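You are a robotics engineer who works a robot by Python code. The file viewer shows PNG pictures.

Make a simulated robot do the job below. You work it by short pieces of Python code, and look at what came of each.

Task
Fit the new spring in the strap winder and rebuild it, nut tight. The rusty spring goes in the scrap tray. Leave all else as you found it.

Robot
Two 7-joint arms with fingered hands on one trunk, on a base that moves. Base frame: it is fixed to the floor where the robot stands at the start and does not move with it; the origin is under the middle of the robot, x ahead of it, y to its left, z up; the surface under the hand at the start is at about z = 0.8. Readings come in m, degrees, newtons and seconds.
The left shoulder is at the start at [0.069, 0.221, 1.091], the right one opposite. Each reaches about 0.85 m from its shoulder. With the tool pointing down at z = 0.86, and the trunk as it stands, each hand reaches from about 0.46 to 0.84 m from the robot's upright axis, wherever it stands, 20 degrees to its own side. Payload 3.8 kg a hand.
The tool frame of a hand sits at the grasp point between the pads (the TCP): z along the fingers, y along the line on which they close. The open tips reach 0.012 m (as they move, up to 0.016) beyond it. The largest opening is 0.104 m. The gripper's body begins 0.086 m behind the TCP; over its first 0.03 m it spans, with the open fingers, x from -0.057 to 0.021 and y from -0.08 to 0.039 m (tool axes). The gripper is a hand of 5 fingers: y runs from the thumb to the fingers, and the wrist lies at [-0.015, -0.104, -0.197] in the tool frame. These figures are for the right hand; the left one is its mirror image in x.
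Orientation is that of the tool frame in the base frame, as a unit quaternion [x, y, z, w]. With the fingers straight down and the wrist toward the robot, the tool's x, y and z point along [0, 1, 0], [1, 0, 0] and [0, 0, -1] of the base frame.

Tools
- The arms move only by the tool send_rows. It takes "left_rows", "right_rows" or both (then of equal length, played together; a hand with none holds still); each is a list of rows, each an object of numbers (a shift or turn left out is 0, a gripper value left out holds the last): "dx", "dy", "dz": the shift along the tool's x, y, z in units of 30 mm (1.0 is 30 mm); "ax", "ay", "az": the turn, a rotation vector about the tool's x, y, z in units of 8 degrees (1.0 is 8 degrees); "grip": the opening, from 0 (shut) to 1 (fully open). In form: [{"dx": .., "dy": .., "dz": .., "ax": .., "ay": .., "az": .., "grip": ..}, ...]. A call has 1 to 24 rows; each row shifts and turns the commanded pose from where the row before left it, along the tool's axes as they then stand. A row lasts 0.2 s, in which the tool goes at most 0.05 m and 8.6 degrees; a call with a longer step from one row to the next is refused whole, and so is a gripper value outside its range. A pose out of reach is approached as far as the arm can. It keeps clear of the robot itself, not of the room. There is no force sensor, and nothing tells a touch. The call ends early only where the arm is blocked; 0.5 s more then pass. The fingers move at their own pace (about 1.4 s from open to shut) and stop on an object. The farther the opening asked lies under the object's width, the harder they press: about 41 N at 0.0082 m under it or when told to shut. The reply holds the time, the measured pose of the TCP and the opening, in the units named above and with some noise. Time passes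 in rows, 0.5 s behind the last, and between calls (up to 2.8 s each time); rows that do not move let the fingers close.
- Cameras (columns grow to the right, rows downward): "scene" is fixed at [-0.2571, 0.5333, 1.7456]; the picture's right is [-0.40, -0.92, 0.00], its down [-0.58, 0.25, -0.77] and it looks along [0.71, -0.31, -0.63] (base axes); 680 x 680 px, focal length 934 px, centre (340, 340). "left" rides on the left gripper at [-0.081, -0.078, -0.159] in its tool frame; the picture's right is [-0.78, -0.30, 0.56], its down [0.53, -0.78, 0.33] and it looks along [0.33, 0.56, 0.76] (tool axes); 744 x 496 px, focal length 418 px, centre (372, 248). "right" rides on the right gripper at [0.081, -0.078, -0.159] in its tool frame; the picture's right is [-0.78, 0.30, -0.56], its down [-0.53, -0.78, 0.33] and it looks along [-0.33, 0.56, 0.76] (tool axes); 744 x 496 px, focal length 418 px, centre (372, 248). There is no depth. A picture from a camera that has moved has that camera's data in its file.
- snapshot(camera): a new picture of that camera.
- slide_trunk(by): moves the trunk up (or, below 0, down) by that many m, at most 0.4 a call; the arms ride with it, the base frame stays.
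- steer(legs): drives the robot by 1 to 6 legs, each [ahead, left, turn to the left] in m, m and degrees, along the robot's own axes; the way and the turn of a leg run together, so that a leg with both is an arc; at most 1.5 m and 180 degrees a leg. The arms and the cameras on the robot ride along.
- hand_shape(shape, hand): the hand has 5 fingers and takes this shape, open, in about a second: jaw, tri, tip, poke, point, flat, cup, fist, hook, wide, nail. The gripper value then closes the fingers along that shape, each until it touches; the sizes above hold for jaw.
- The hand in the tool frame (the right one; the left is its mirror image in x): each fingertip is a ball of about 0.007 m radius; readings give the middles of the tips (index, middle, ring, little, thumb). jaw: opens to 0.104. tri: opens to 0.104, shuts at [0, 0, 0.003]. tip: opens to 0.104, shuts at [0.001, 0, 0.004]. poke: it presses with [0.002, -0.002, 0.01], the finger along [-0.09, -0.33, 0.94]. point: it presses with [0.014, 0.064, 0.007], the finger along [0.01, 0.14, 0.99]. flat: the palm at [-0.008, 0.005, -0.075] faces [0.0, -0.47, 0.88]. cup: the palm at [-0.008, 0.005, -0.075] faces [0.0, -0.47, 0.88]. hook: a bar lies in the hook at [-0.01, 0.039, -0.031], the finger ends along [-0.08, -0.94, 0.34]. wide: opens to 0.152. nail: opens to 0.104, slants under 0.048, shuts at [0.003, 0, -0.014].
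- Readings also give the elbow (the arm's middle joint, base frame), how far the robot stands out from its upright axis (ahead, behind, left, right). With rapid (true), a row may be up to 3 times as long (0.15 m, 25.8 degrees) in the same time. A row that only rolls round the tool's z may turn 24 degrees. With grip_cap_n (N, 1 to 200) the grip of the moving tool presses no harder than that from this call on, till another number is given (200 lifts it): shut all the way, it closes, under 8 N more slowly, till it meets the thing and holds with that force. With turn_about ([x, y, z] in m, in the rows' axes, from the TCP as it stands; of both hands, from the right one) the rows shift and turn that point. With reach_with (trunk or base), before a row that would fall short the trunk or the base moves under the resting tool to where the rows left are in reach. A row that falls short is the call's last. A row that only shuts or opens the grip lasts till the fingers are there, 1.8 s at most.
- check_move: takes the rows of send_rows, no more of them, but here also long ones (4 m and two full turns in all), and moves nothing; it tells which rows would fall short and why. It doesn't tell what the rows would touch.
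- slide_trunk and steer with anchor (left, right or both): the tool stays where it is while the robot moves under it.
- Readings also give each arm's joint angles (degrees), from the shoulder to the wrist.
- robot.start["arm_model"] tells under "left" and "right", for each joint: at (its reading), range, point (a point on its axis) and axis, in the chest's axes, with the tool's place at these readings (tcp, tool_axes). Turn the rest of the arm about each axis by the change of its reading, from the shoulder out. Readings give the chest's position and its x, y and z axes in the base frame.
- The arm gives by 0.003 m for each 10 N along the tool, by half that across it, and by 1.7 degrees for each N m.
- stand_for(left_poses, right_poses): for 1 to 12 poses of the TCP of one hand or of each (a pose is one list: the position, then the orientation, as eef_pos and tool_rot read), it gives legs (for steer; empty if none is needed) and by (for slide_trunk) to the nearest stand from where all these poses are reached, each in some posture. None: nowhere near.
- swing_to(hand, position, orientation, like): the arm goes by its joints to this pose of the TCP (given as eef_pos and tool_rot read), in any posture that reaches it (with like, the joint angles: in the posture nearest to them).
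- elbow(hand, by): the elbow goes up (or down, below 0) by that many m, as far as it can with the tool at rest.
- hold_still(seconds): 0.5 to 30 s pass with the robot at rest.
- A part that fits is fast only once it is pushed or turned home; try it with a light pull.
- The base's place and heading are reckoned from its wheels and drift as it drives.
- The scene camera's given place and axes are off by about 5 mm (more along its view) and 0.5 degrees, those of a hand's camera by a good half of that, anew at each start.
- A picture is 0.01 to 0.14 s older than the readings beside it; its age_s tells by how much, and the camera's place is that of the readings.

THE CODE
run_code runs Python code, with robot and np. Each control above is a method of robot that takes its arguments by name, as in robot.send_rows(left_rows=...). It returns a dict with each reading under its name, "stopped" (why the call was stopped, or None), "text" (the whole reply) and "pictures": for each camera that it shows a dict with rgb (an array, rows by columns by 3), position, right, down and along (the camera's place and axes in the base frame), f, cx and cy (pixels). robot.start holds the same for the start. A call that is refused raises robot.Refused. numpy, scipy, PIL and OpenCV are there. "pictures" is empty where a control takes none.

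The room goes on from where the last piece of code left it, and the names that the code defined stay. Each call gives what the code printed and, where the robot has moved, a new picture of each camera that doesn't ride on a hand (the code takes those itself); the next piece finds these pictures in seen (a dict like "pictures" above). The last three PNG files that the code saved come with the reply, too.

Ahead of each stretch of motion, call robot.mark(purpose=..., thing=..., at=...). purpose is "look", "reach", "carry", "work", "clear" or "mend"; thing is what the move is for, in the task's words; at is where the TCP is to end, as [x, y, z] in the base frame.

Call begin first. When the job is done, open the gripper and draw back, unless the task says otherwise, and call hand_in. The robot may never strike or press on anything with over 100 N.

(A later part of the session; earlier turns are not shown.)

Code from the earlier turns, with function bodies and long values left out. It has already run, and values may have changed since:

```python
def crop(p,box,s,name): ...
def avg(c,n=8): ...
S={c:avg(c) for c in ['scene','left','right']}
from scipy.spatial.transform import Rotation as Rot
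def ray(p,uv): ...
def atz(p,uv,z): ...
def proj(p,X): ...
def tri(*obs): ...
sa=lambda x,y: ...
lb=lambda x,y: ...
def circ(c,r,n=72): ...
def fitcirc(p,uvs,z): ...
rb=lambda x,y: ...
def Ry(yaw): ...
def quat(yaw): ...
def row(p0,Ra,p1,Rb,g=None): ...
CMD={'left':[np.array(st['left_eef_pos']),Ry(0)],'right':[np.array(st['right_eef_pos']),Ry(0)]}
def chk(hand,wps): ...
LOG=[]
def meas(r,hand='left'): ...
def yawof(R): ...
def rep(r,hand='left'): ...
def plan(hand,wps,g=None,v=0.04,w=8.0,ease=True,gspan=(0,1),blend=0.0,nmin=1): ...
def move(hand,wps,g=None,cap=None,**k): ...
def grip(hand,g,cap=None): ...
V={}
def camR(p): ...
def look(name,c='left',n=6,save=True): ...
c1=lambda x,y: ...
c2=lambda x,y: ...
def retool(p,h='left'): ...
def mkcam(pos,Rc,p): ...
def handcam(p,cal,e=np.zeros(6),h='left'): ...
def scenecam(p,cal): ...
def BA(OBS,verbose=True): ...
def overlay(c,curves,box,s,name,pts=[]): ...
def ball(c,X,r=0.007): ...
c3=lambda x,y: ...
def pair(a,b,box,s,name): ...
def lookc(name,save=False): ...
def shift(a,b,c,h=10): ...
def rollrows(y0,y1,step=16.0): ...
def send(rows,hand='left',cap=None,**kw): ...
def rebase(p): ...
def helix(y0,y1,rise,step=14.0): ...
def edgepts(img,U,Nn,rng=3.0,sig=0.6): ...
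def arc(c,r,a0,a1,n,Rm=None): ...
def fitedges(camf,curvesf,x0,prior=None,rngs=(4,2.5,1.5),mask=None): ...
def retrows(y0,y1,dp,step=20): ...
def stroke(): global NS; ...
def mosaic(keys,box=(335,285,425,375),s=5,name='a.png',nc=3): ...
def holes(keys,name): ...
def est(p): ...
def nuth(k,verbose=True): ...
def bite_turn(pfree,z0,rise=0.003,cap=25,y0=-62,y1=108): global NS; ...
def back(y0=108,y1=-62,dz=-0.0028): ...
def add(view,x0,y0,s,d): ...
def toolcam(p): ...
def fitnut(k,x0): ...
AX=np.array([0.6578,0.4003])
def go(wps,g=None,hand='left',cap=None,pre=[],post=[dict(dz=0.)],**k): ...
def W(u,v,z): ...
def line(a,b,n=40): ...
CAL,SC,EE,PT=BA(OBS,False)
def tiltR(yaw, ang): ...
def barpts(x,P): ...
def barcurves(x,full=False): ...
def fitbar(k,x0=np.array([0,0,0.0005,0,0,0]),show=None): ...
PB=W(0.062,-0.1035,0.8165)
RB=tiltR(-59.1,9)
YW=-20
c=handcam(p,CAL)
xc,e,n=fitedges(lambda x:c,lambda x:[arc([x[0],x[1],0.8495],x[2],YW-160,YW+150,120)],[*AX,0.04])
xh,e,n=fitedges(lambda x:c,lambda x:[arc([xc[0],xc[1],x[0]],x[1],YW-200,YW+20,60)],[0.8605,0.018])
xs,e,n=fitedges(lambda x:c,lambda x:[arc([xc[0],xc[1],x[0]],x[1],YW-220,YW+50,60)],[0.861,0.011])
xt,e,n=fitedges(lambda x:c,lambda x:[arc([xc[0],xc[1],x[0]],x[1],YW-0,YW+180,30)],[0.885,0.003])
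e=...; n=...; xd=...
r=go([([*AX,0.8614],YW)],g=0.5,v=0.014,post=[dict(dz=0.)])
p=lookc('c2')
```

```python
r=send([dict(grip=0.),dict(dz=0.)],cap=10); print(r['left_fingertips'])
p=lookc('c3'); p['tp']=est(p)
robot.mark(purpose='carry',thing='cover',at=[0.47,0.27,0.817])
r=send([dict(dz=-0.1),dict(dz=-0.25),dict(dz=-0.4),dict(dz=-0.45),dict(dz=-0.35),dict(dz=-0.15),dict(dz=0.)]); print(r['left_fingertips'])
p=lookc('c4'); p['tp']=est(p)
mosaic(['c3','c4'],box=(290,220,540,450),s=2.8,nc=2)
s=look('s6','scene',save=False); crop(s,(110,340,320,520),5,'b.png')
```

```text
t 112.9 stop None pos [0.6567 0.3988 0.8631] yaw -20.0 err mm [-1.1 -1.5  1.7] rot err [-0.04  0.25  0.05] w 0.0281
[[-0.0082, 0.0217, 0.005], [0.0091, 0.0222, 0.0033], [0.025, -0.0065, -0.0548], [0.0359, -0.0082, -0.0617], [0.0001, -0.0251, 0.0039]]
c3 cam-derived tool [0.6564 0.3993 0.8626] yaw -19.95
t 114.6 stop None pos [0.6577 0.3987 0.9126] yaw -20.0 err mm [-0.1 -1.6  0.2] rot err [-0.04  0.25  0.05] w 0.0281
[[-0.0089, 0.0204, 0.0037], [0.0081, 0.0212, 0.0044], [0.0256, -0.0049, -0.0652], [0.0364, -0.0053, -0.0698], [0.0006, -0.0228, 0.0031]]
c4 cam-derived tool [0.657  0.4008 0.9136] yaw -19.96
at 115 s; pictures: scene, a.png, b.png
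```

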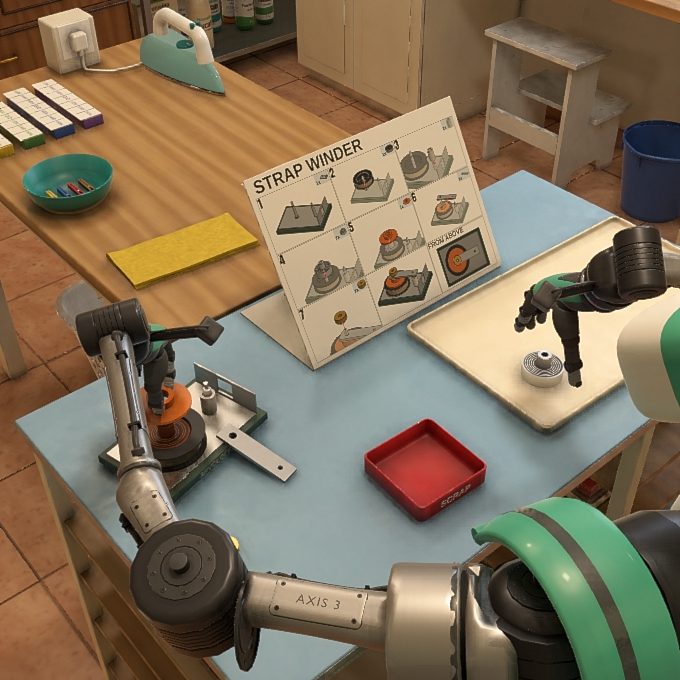

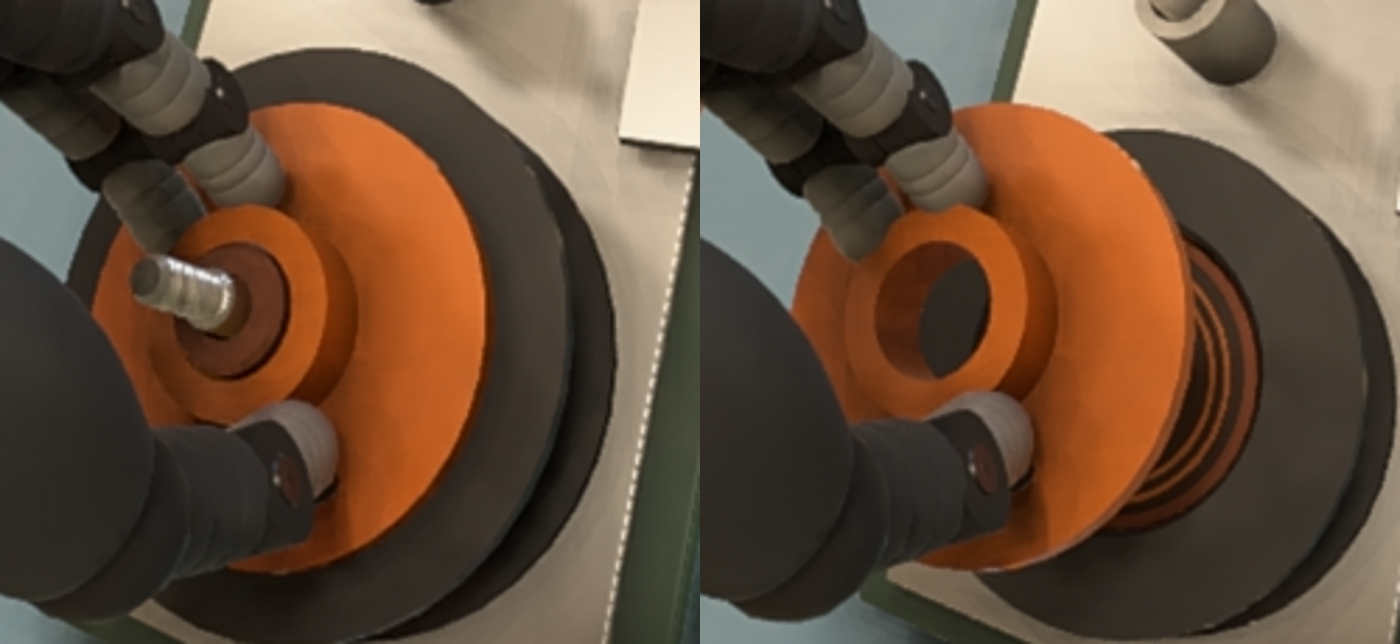

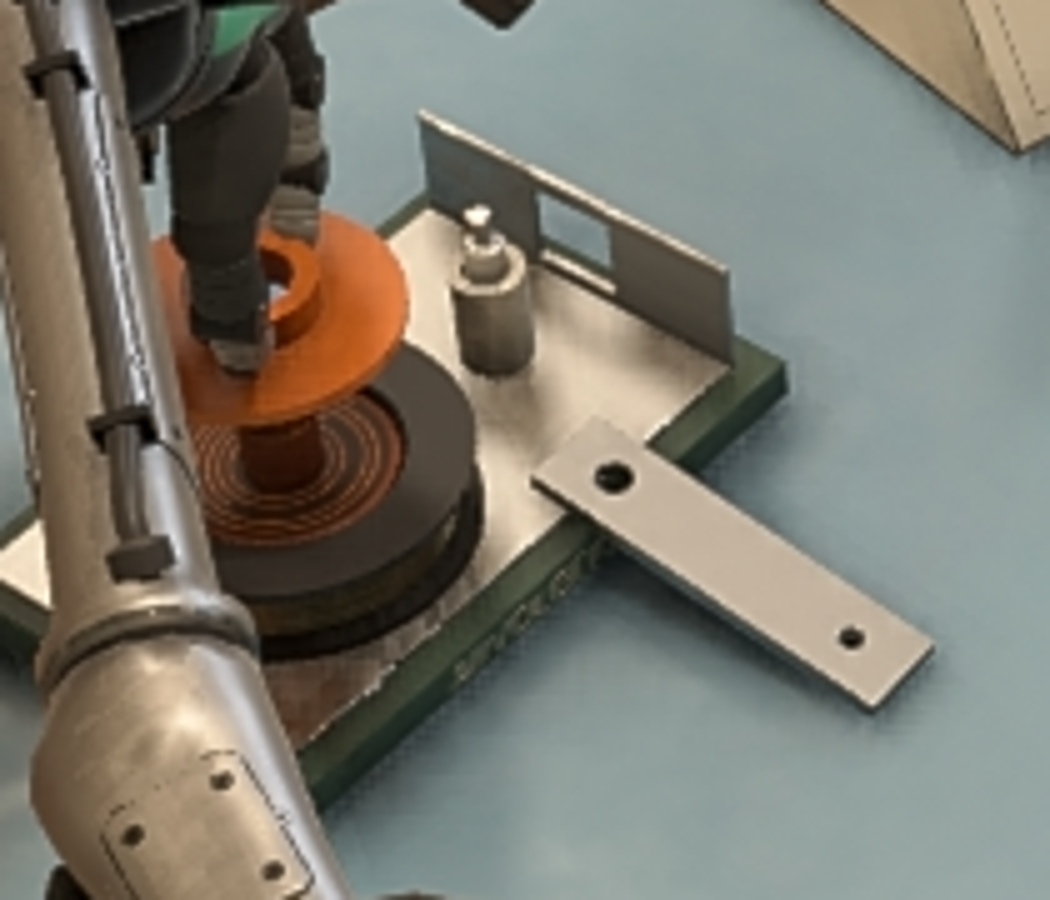

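```python
CP=np.array([0.465,0.275])
r=go([([0.59,0.356,0.917],-14),([*(CP+[0.015,0.01]),0.875],-2),([*CP,0.824],0)],blend=1.2,v=0.03,post=[dict(dz=0.)])
p=lookc('c5'); p['tp']=est(p); print(r['left_fingertips'])
r=go([([*CP,0.8172],0)],v=0.004,post=[dict(dz=0.),dict(dz=0.)])
p=lookc('c6'); p['tp']=est(p); print(r['left_fingertips'])
mosaic(['c5','c6'],box=(290,220,540,450),s=2.8,nc=2)
def fitcover(k,x0=[0,0,0.013]):
    Tc=toolcam(V[k])
    def cv(x):
        Rm=Rot.from_rotvec([x[3],x[4],0]).as_matrix()
        return [arc(x[:3],0.0403,115,165,30,Rm),arc(x[:3],0.0403,20,50,15,Rm),arc(x[:3]-Rm[:,2]*0.0108,0.0117,0,350,50,Rm),arc(x[:3]+Rm[:,2]*0.004,0.0403,195,260,30,Rm),arc(x[:3]-Rm[:,2]*0.0108,0.0181,160,240,30,Rm)]
    x,e,n=fitedges(lambda x:Tc,cv,list(x0)+[0,0],prior=lambda x:x[3:]/0.05); print(k,(x[:3]*1000).round(2),np.degrees(x[3:]).round(1),round(e,2),n); return x
for k in ['c3','c4','c5','c6']: fitcover(k)
s=look('s7','scene',save=False); crop(s,(110,340,320,520),5,'b.png')
```

```text
t 117.4 stop None pos [0.4653 0.2757 0.8243] yaw -0.2 err mm [0.3 0.7 0.3] rot err [-0.16  0.   -0.16] w 0.0284
c5 cam-derived tool [0.4644 0.2757 0.8232] yaw -0.09
[[-0.0089, 0.0204, 0.0037], [0.0081, 0.0212, 0.0044], [0.0259, -0.0034, -0.0645], [0.037, -0.0067, -0.0705], [0.0006, -0.0228, 0.0031]]
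t 118.7 stop None pos [0.4662 0.2748 0.8163] yaw -0.2 err mm [ 1.2 -0.2 -0.9] rot err [-0.16  0.   -0.16] w 0.0284
c6 cam-derived tool [0.4651 0.2743 0.8162] yaw -0.14
[[-0.0089, 0.0204, 0.0037], [0.0081, 0.0212, 0.0044], [0.0259, -0.0034, -0.0645], [0.037, -0.0067, -0.0705], [0.0006, -0.0228, 0.0031]]
c3 [ 1.38 -0.08 13.24] [0.  0.1] 0.12 [30, 11, 45, 3, 30]
c4 [ 1.3  -0.14 12.99] [0.4 0.6] 0.18 [29, 10, 50, 27, 30]
c5 [ 1.27  0.35 13.34] [0.4 0.2] 0.16 [30, 11, 49, 15, 30]
c6 [ 1.37  0.47 13.56] [0.3 0.3] 0.12 [30, 11, 50, 30, 30]
at 119 s; pictures: scene, a.png, b.png
```

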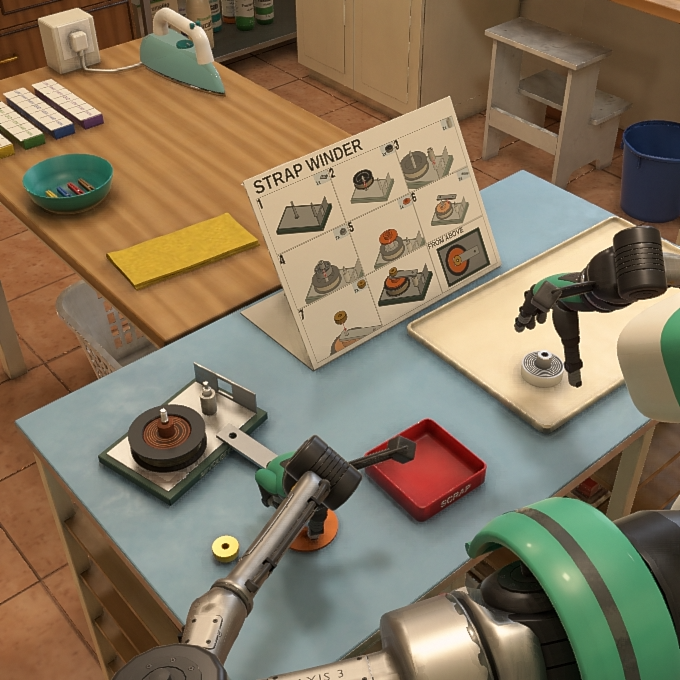

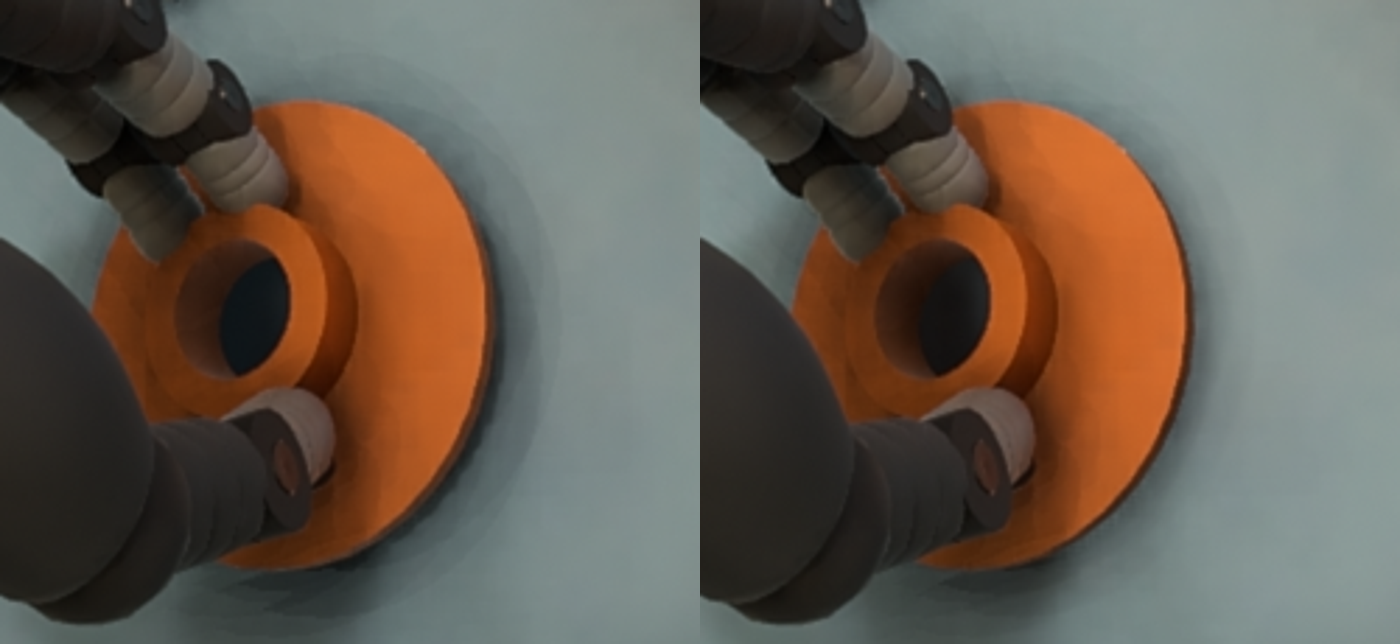

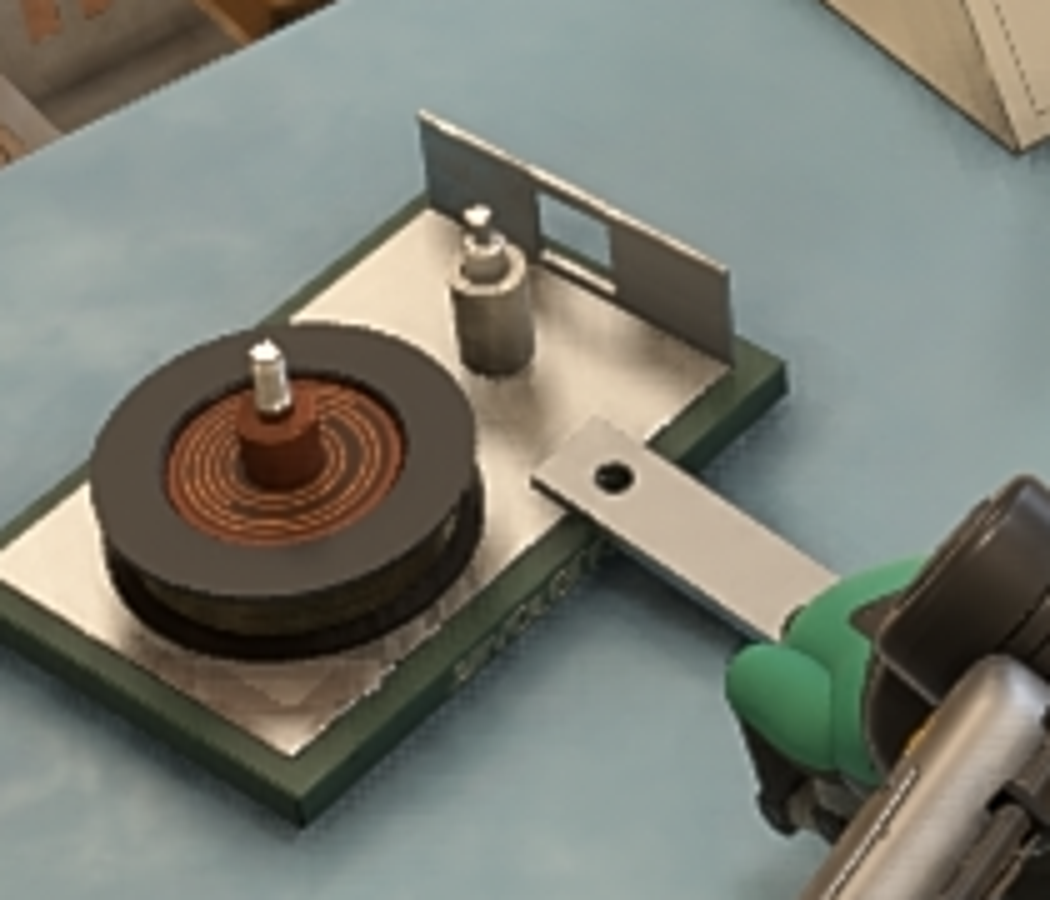

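```python
robot.mark(purpose='clear',thing='cover',at=[*CP,0.87])
r=send([dict(grip=0.5),dict(dz=0.)])
p=lookc('c7'); p['tp']=est(p); xcov=fitcover('c7'); COVREST=CMD['left'][0].copy()
robot.mark(purpose='reach',thing='rusty spring',at=[*AX,0.8585])
r=go([([*CP,0.87],0),([0.60,0.362,0.92],-16),([*AX,0.915],YW),([*AX,0.895],YW)],g=0.40,gspan=(0.3,1),blend=0.9,v=0.035,post=[dict(dz=0.),dict(dz=0.)])
p=lookc('o1'); p['tp']=est(p)
overlay(handcam(p,CAL),[circ([*AX,0.8455],0.0315),circ([*AX,0.8615],0.011),circ([*AX,0.8838],0.003)],(300,230,540,460),5,'a.png',pts=[PT[k] for k in ['plNR','plFR','pin','bNR']])
```

```text
t 120.3 stop None pos [0.4663 0.2749 0.8164] yaw -0.2 err mm [ 1.3 -0.1 -0.8] rot err [-0.16  0.   -0.16] w 0.0508
c7 cam-derived tool [0.4651 0.2743 0.8163] yaw -0.13
c7 [ 1.36  0.36 14.54] [ 0.2 -0.1] 0.12 [30, 13, 50, 30, 30]
t 122.8 stop None pos [0.66   0.3991 0.8964] yaw -20.0 err mm [ 2.2 -1.2  1.4] rot err [0.19 0.13 0.05] w 0.0409
o1 cam-derived tool [0.6597 0.4004 0.8945] yaw -20.02
at 123 s; pictures: scene, a.png
```

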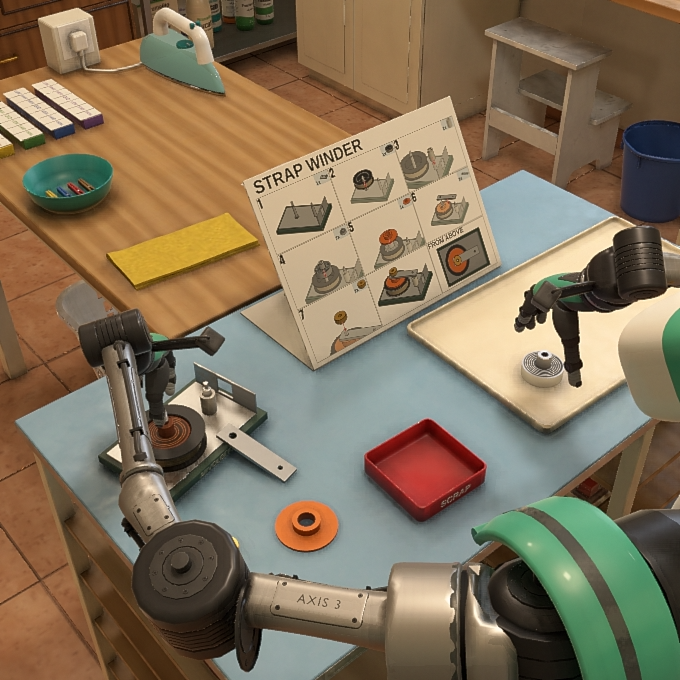

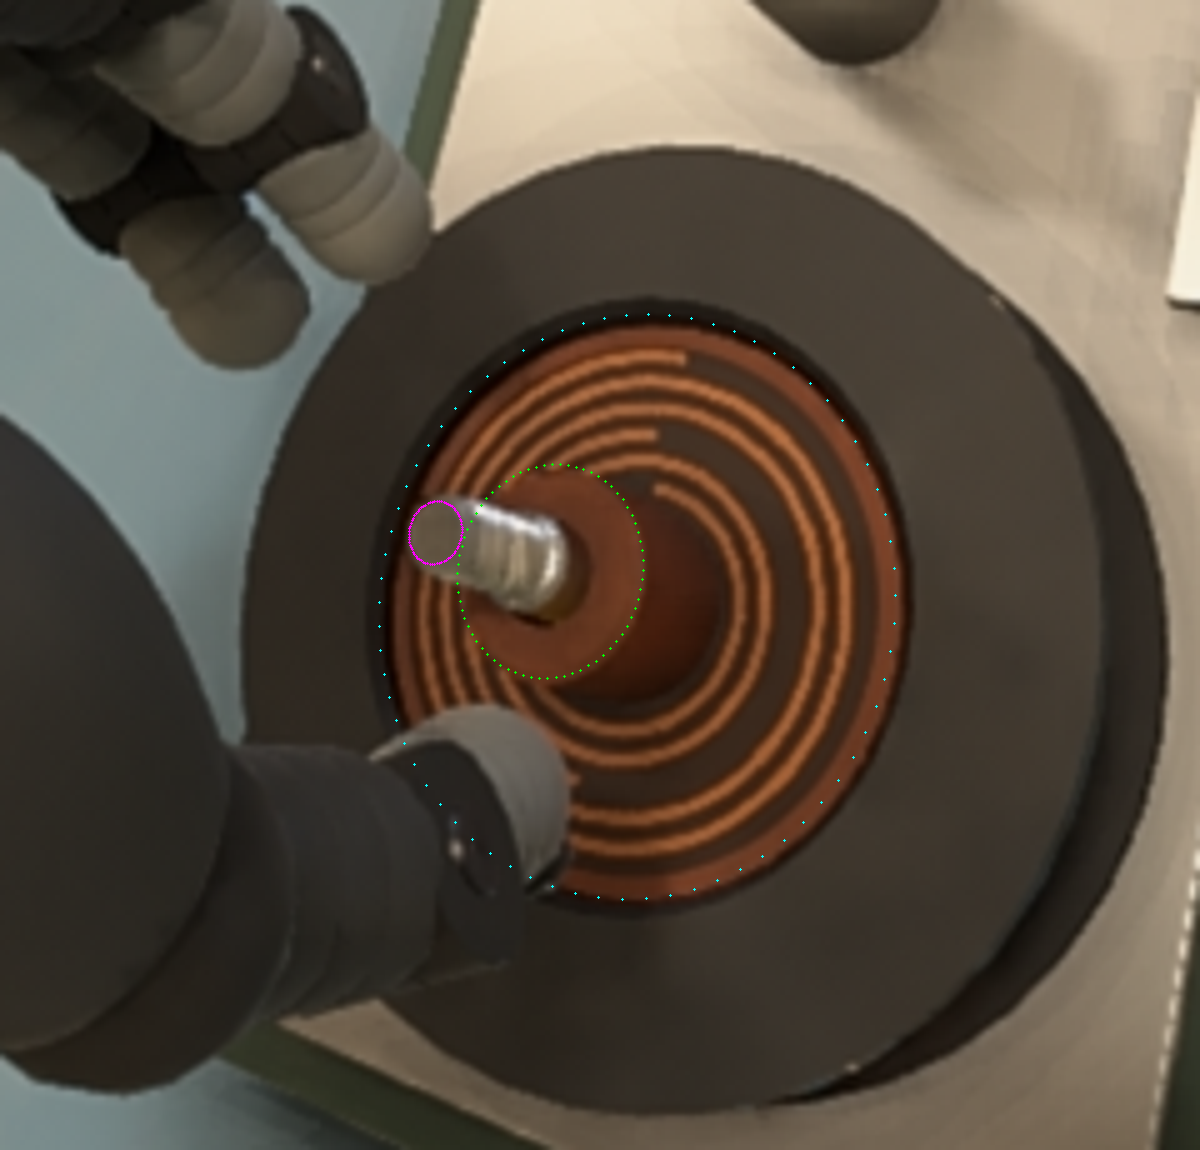

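```python
r=go([([*AX,0.858],YW)],g=0.36,v=0.014,post=[dict(dz=0.),dict(dz=0.)])
p=lookc('o2'); p['tp']=est(p)
def springcv(x,top=True):
    Rm=Rot.from_rotvec([x[3],x[4],0]).as_matrix()
    return [arc(x[:3],0.011,130,250,30,Rm),arc(x[:3]+Rm[:,2]*HS,RS,120,250,60,Rm),arc(x[:3]+Rm[:,2]*HS,RS,-10,40,20,Rm)]
c=handcam(V['o1'],CAL)
xs,e,n=fitedges(lambda x:c,lambda x:[arc([x[0],x[1],0.8615],x[2],YW-200,YW+20,60)],[*AX,0.011]); print('hub',xs,e,n)
xr,e,n=fitedges(lambda x:c,lambda x:[arc([xs[0],xs[1],x[0]],x[1],YW-60,YW+90,60),arc([xs[0],xs[1],x[0]],x[1],YW-170,YW-100,30)],[0.8435,0.031]); print('rim',xr,e,n)
overlay(handcam(p,CAL),[circ([*AX,xr[0]],xr[1]),circ([*AX,0.8615],0.011),circ([*AX,0.8838],0.003)],(300,230,500,420),6,'a.png',pts=[PT[k] for k in ['plNR','plFR','pin','bNR']])
```

```text
t 124.1 stop None pos [0.6595 0.4002 0.8562] yaw -20.0 err mm [ 1.7 -0.1 -1.8] rot err [0.19 0.13 0.05] w 0.0371
o2 cam-derived tool [0.6574 0.4002 0.8573] yaw -20.00
hub [0.6586 0.4008 0.0122] 0.24280297110120658 [49]
rim [0.8408 0.0314] 0.21624394000518726 [59, 30]
at 124 s; pictures: scene, a.png
```

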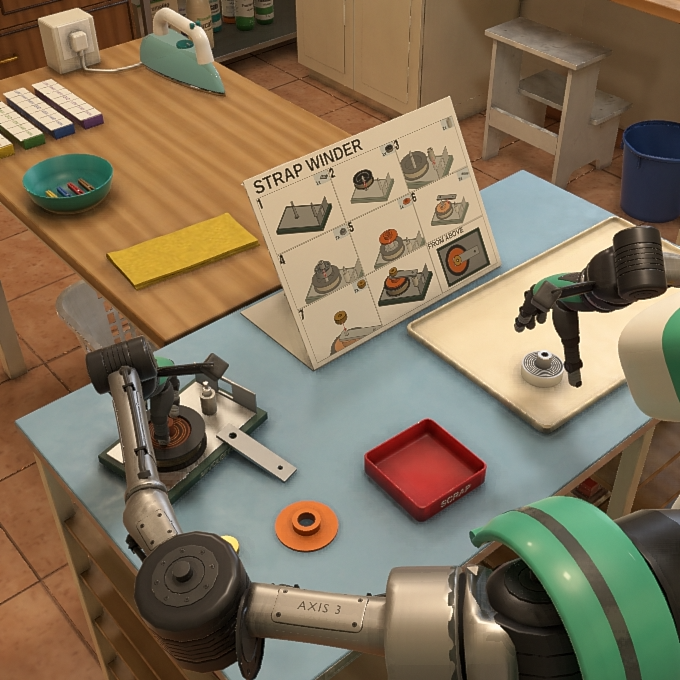

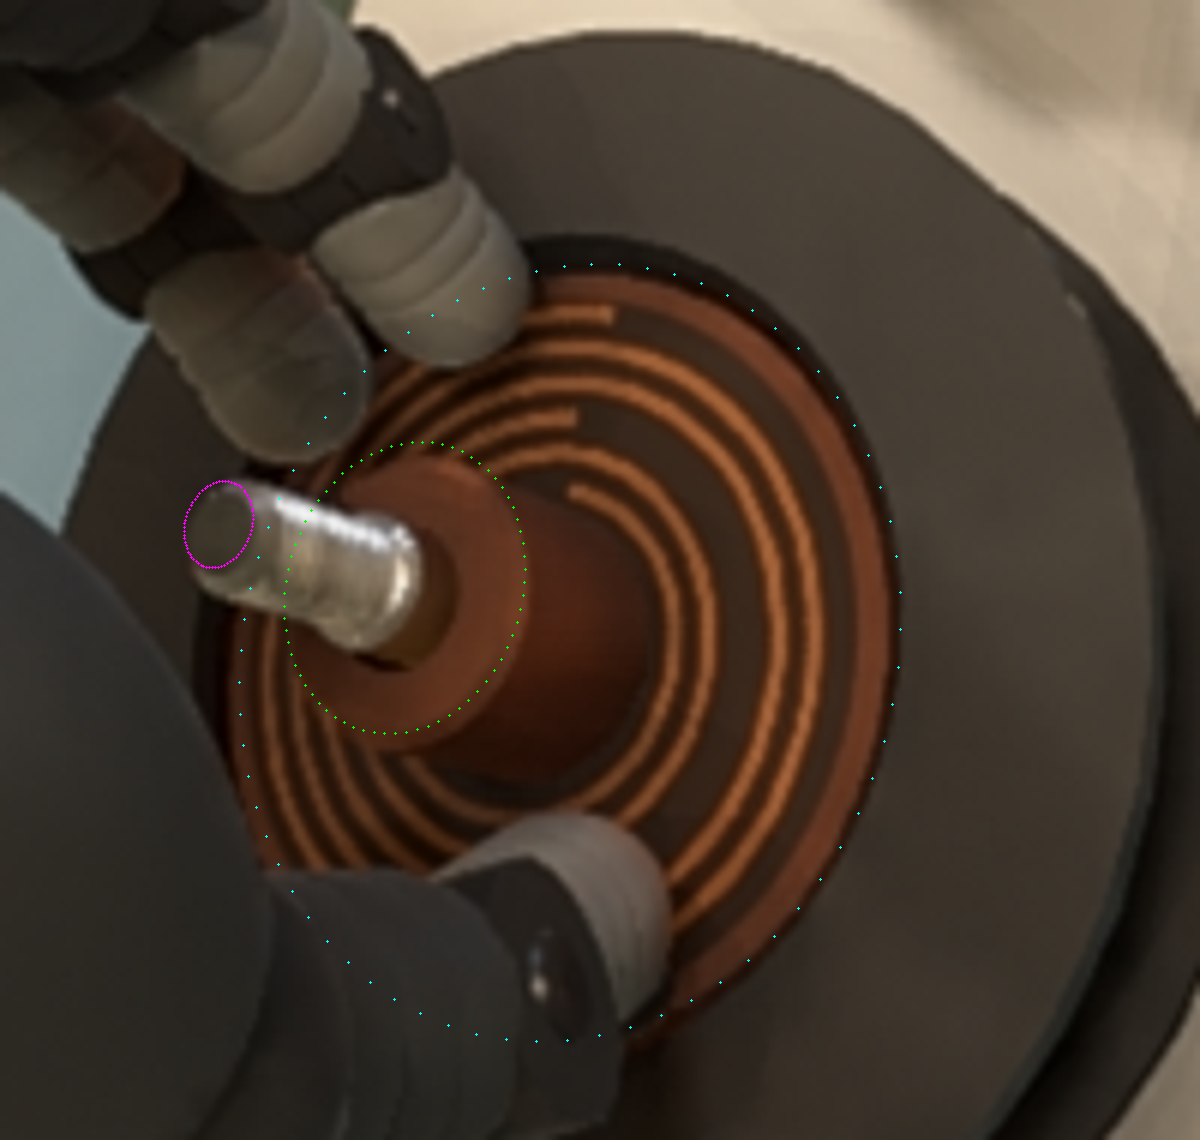

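```python
r=send([dict(grip=0.),dict(dz=0.),dict(dz=0.)],cap=15); print(r['left_fingertips'])
p=lookc('o3'); p['tp']=est(p)
robot.mark(purpose='carry',thing='rusty spring',at=[0.48,0.105,0.84])
r=send([dict(dz=-d) for d in [0.1,0.25,0.4,0.5,0.5,0.4,0.2]]+[dict(dz=0.)]); print(r['left_fingertips'])
p=lookc('o4'); p['tp']=est(p)
mosaic(['o3','o4'],box=(290,220,540,450),s=2.8,nc=2)
s=look('s8','scene',save=False); crop(s,(110,340,320,520),5,'b.png'); crop(s,(355,405,505,530),7,'c.png')
```

```text
t 126.0 stop None pos [0.6593 0.4003 0.8563] yaw -20.0 err mm [ 1.5 -0.  -1.7] rot err [0.19 0.13 0.05] w 0.0131
[[-0.0095, 0.0119, 0.0043], [0.009, 0.0123, 0.0044], [0.0255, -0.0069, -0.0613], [0.0357, -0.0084, -0.0674], [-0.0004, -0.0169, 0.0038]]
o3 cam-derived tool [0.6572 0.4003 0.8574] yaw -19.99
t 127.8 stop None pos [0.6577 0.3993 0.9289] yaw -20.0 err mm [-0.1 -1.   0.4] rot err [0.19 0.13 0.05] w 0.012
[[-0.0077, 0.0122, 0.004], [0.009, 0.0122, 0.0029], [0.0256, -0.0039, -0.066], [0.0373, -0.0065, -0.071], [-0.0004, -0.0169, 0.0038]]
o4 cam-derived tool [0.6571 0.3997 0.9292] yaw -20.00
at 128 s; pictures: scene, a.png, b.png, c.png
```

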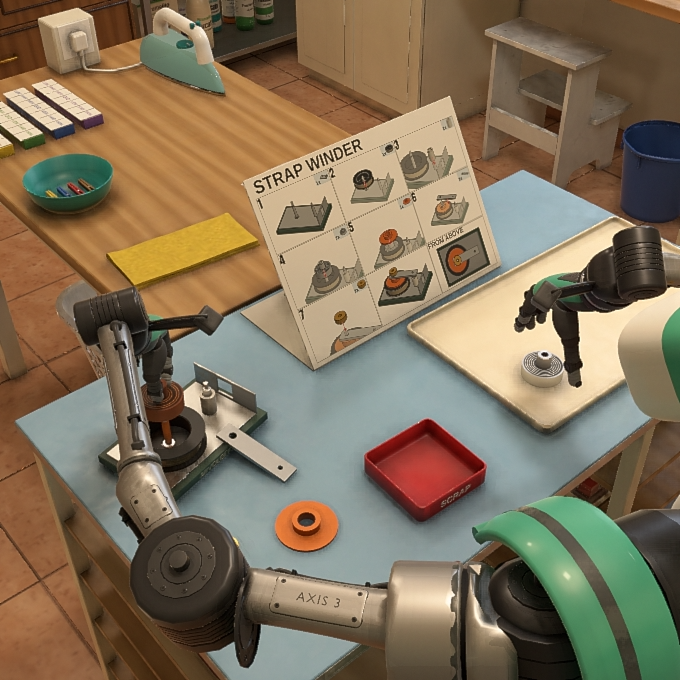

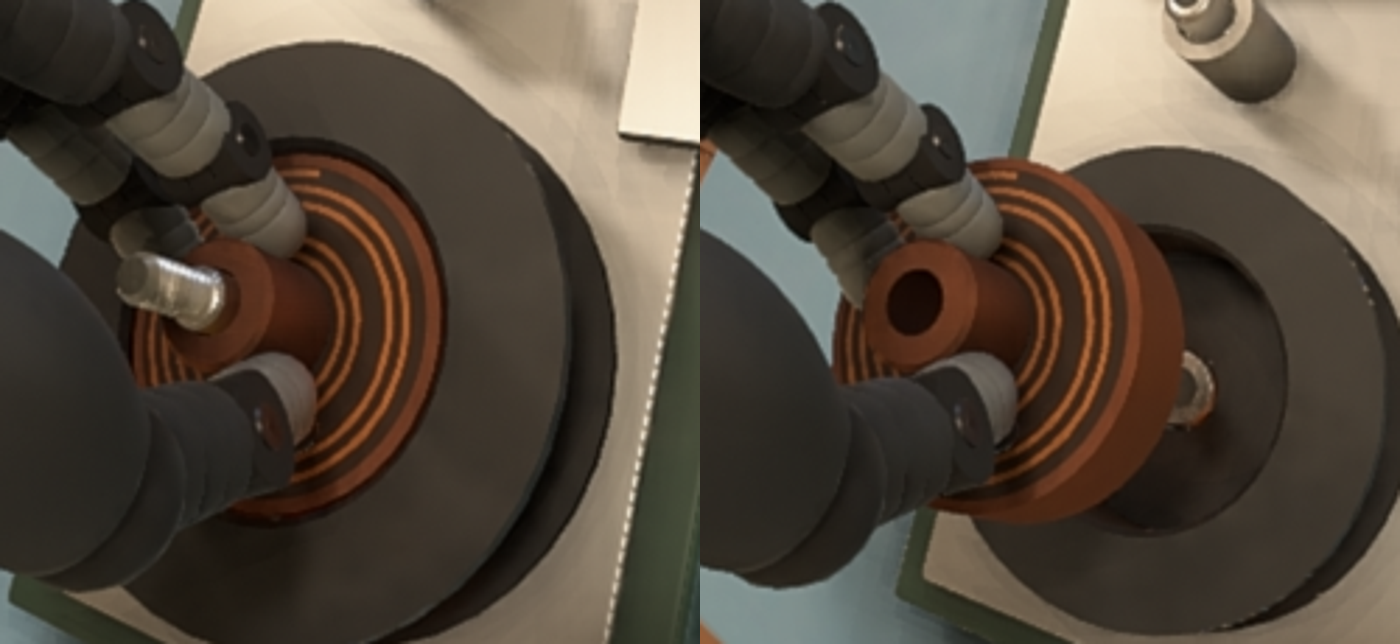

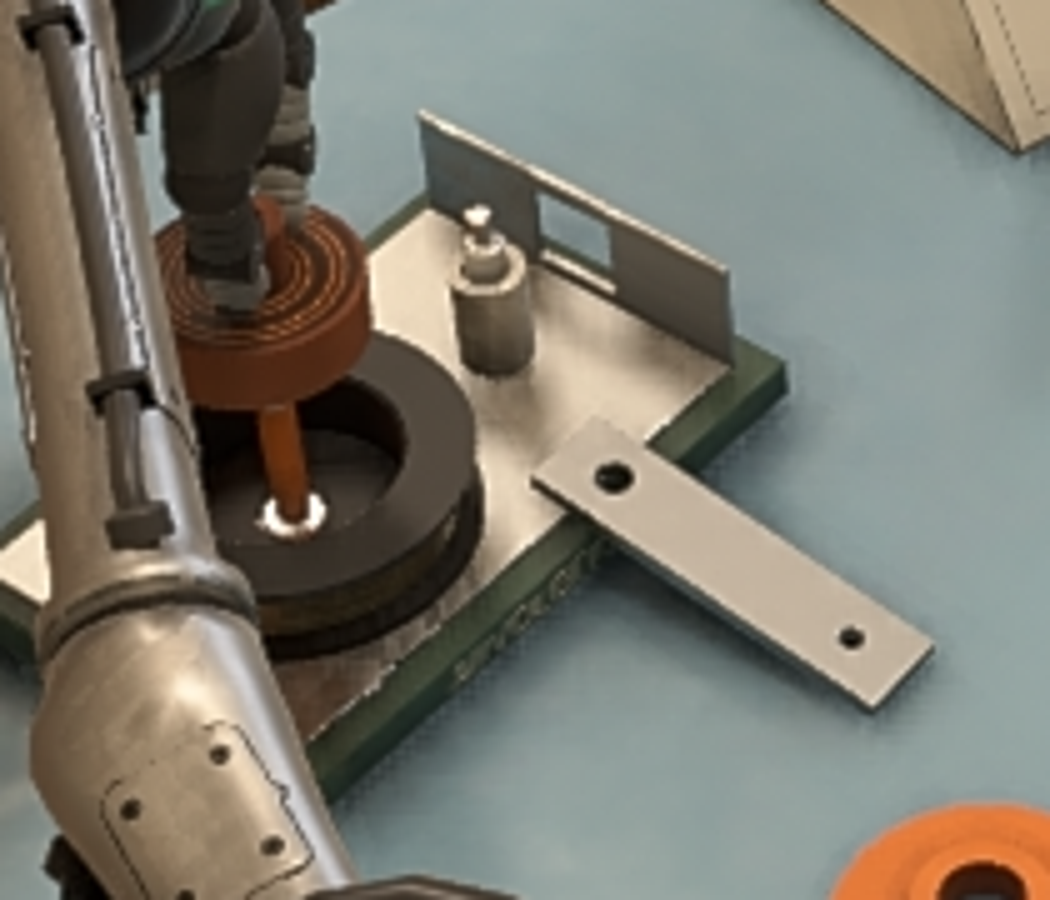

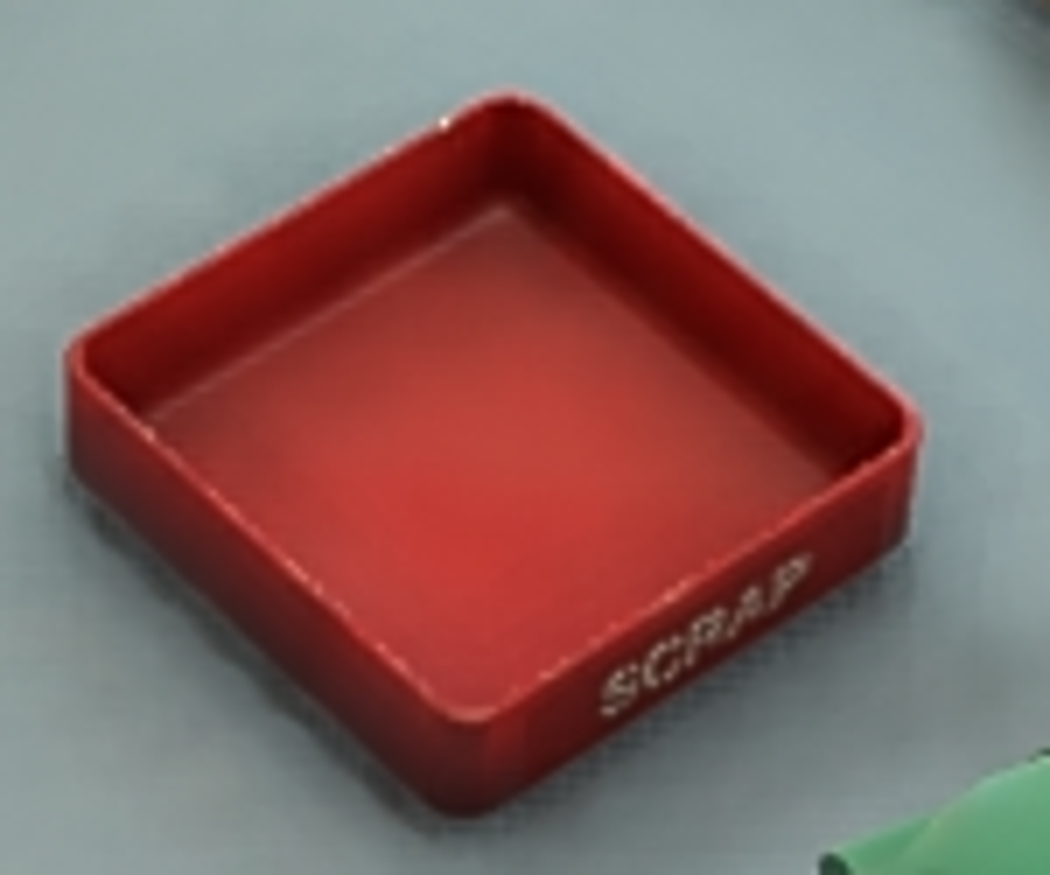

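```python
Tc=toolcam(V['o4'])
xh,e,n=fitedges(lambda x:Tc,lambda x:[arc([x[0],x[1],-0.0045],x[2],0,350,50)],[0,-0.001,0.0055]); print('bore',xh,e,n)
xr,e,n=fitedges(lambda x:Tc,lambda x:[arc([xh[0],xh[1],x[0]],x[1],115,250,60),arc([xh[0],xh[1],x[0]],x[1],0,30,12)],[0.015,0.031]); print('rim',xr,e,n)
xb_,e,n=fitedges(lambda x:Tc,lambda x:[arc([xh[0],xh[1],x[0]],xr[1],170,260,60)],[0.033],rngs=(6,3,2)); print('bottom',xb_,e,n)
overlay(Tc,[circ([xh[0],xh[1],-0.0045],xh[2]),circ([xh[0],xh[1],-0.0045],0.011),circ([xh[0],xh[1],xr[0]],xr[1]),circ([xh[0],xh[1],xb_[0]],xr[1])],(320,260,480,420),7,'a.png')
sc=scenecam(V['s0'],SC); k=lambda x,y:(355+x/7,405+y/7)
C=np.array([atz(sc,k(*q),0.83) for q in [(62,355),(510,90),(925,425),(470,725)]]); print(C,C.mean(0))
print(atz(sc,k(470,818),0.80))
for z in [0.838,0.842,0.846]: print(atz(sc,(505+478/12,335+232/12),z),atz(S['right'],(402.5,290),z))
SCP=C.mean(0)[:2]; NSP=np.array([0.589,-0.155])
RP=np.array([0.45,-0.40,1.0])
print(chk('right',[(RP,-15)])['text'][:200])
for y in [-20,-35,-50]:
    print(y,chk('left',[([*SCP,0.9],-20),([*SCP,0.838],-20),([*SCP,0.89],-20),([*NSP,0.89],y),([*NSP,0.835],y)])['text'][:330])
```

```text
bore [ 0.0002 -0.0007  0.0055] 0.10104580344527388 [50]
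rim [0.0166 0.0303] 0.12540060765766126 [59, 10]
bottom [0.0345] 0.5023547985573222 [55]
[[0.5228 0.1697 0.83  ]
 [0.5521 0.0584 0.83  ]
 [0.4409 0.0287 0.83  ]
 [0.4108 0.1403 0.83  ]] [0.4816 0.0993 0.83  ]
[0.4132 0.1374 0.8   ]
[ 0.594  -0.1587  0.838 ] [ 0.5898 -0.1562  0.838 ]
[ 0.5903 -0.1557  0.842 ] [ 0.5872 -0.1539  0.842 ]
[ 0.5865 -0.1526  0.846 ] [ 0.5845 -0.1515  0.846 ]
every row is in reach
right fingertips at the last pose, as now bent (base frame): [[0.507, -0.409, 0.997], [0.504, -0.426, 0.996], [0.499, -0.442, 1.0], [0.493, -0.456, 1.019], [0.392, -0.385, 0.998]
-20 left hand would fall short: row 4, 5 (row 4: the arm would meet the other arm; short by 0.116 m and 0.0 degrees; the last pose is in reach with the trunk moved by -0.1 m; with reach_with the robot looks for a place from which the rows are in reach)
left fingertips at the last pose, as now bent (base frame): [[0.598, -0.167, 0.83
-35 left hand would fall short: row 4, 5 (row 4: the arm would meet the other arm; short by 0.105 m and 6.0 degrees; the last pose is in reach with the trunk moved by -0.1 m; with reach_with the robot looks for a place from which the rows are in reach)
left fingertips at the last pose, as now bent (base frame): [[0.595, -0.169, 0.83
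-50 left hand would fall short: row 4, 5 (row 4: the arm would meet the other arm; short by 0.09 m and 10.0 degrees; the last pose is in reach with the trunk moved by -0.05 m; with reach_with the robot looks for a place from which the rows are in reach)
left fingertips at the last pose, as now bent (base frame): [[0.591, -0.17, 0.83
at 128 s; pictures: scene, a.png
```

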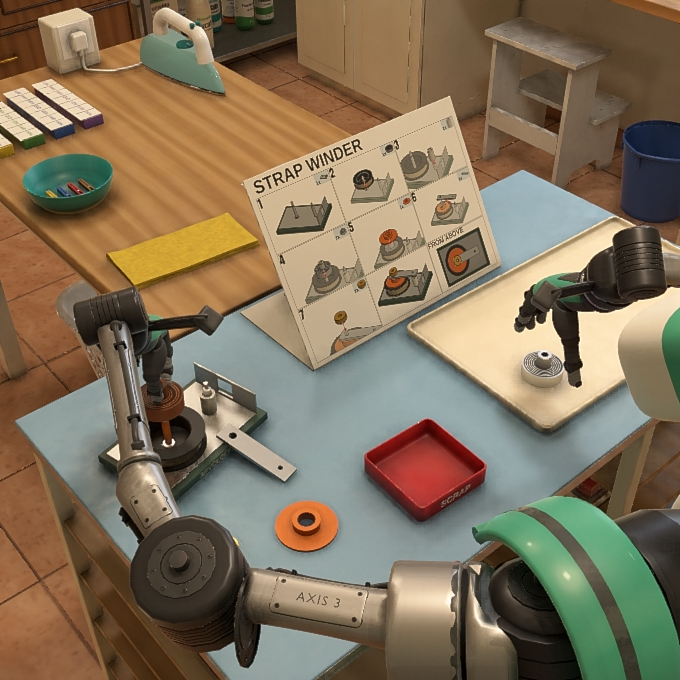

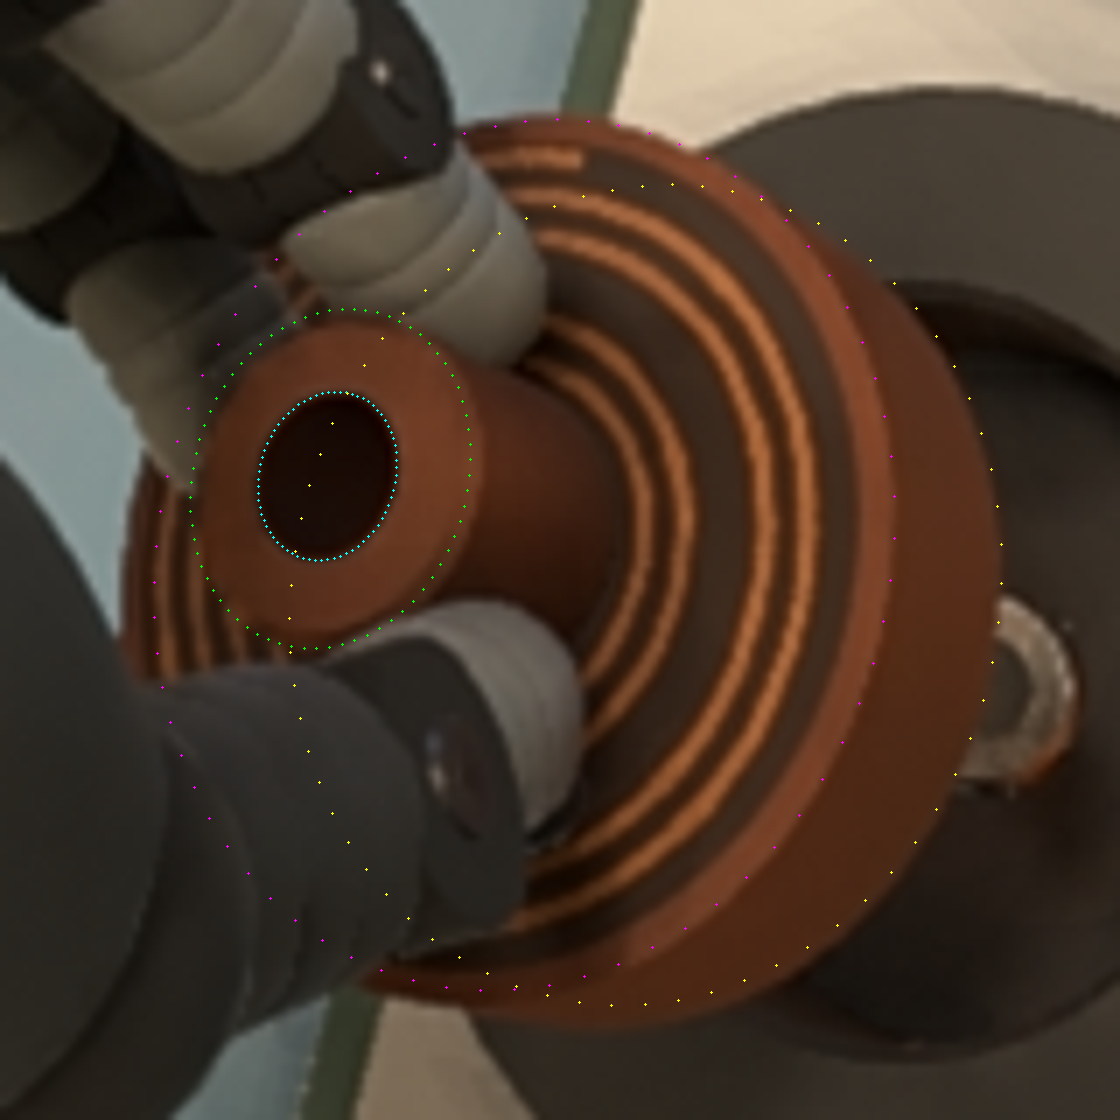

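```python
rl,el=plan('left',[([0.60,0.30,0.93],-20),([*(SCP+[0.01,0.015]),0.90],-20),([*SCP,0.86],-20),([*SCP,0.845],-20)],blend=1.0,v=0.035)
rl+=[dict(dz=0.12),dict(dz=0.08),dict(dz=0.04),dict(dz=0.)]
rr,er=plan('right',[(RP,-15)],v=0.04)
rr+=[dict(dz=0.)]*(len(rl)-len(rr)); print(len(rl),len(rr))
ck=robot.check_move(left_rows=rl,right_rows=rr); print(ck['text'][:200])
if 'every row' in ck['text']:
    r=robot.send_rows(left_rows=rl,right_rows=rr); LOG.append(r)
    CMD['left']=[el[0]-[0,0,0.0072],el[1]]; CMD['right']=list(er); rep(r); rep(r,'right')
    p=lookc('o5',True); p['tp']=est(p); print(shift(V['o4'],p,[(367,328),(402,282)],7))
    for y in [-20,-35,-50]:
        print(y,chk('left',[([*SCP,0.89],-20),([*NSP,0.89],y),([*NSP,0.835],y)])['text'][:230])
```

```text
17 17
every row is in reach
left fingertips at the last pose, as now bent (base frame): [[0.491, 0.087, 0.834], [0.497, 0.103, 0.835], [0.487, 0.124, 0.904], [0.489, 0.136, 0.909], [0.466, 0.105, 0.835]]
ri
t 131.5 stop None pos [0.481  0.0995 0.8385] yaw -20.0 err mm [-0.6  0.2  0.7] rot err [0.09 0.07 0.05] w 0.0112
t 131.5 stop None pos [ 0.4488 -0.4006  0.9993] yaw -14.9 err mm [-1.2 -0.6 -0.7] rot err [ 0.16 -0.02  0.14] w 0.1036
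o5 cam-derived tool [0.4814 0.0986 0.8389] yaw -19.87
[[-6.429999828338623, 8.789999961853027], [57.79999923706055, -44.25]]
-20 every row is in reach
left fingertips at the last pose, as now bent (base frame): [[0.597, -0.168, 0.831], [0.603, -0.151, 0.832], [0.595, -0.13, 0.901], [0.597, -0.118, 0.906], [0.574, -0.15, 0.832]]
-35 every row is in reach
left fingertips at the last pose, as now bent (base frame): [[0.593, -0.17, 0.831], [0.604, -0.154, 0.832], [0.601, -0.132, 0.901], [0.606, -0.121, 0.906], [0.575, -0.146, 0.832]]
-50 every row is in reach
left fingertips at the last pose, as now bent (base frame): [[0.589, -0.17, 0.831], [0.604, -0.158, 0.832], [0.606, -0.136, 0.901], [0.614, -0.127, 0.906], [0.578, -0.143, 0.832]]
at 131 s; pictures: scene, o5.png
```

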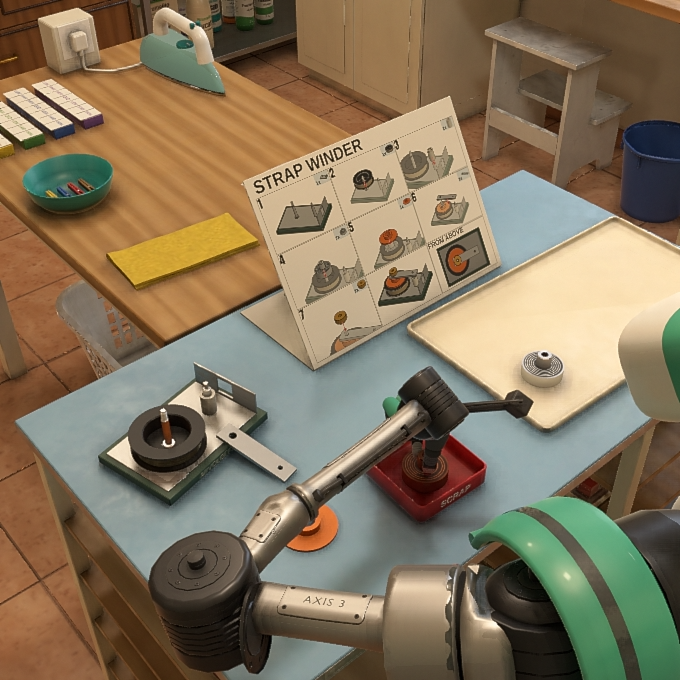

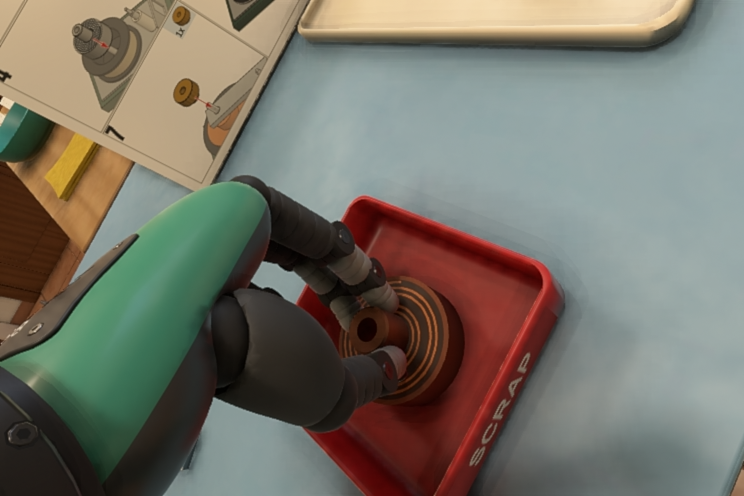

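```python
s=look('s9','scene',n=12,save=False); crop(s,(120,385,220,480),10,'a.png'); crop(s,(265,150,410,250),8,'b.png')
crop(V['o5'],(0,0,300,200),4,'c.png')
```

```text
at 131 s; pictures: a.png, b.png, c.png
```

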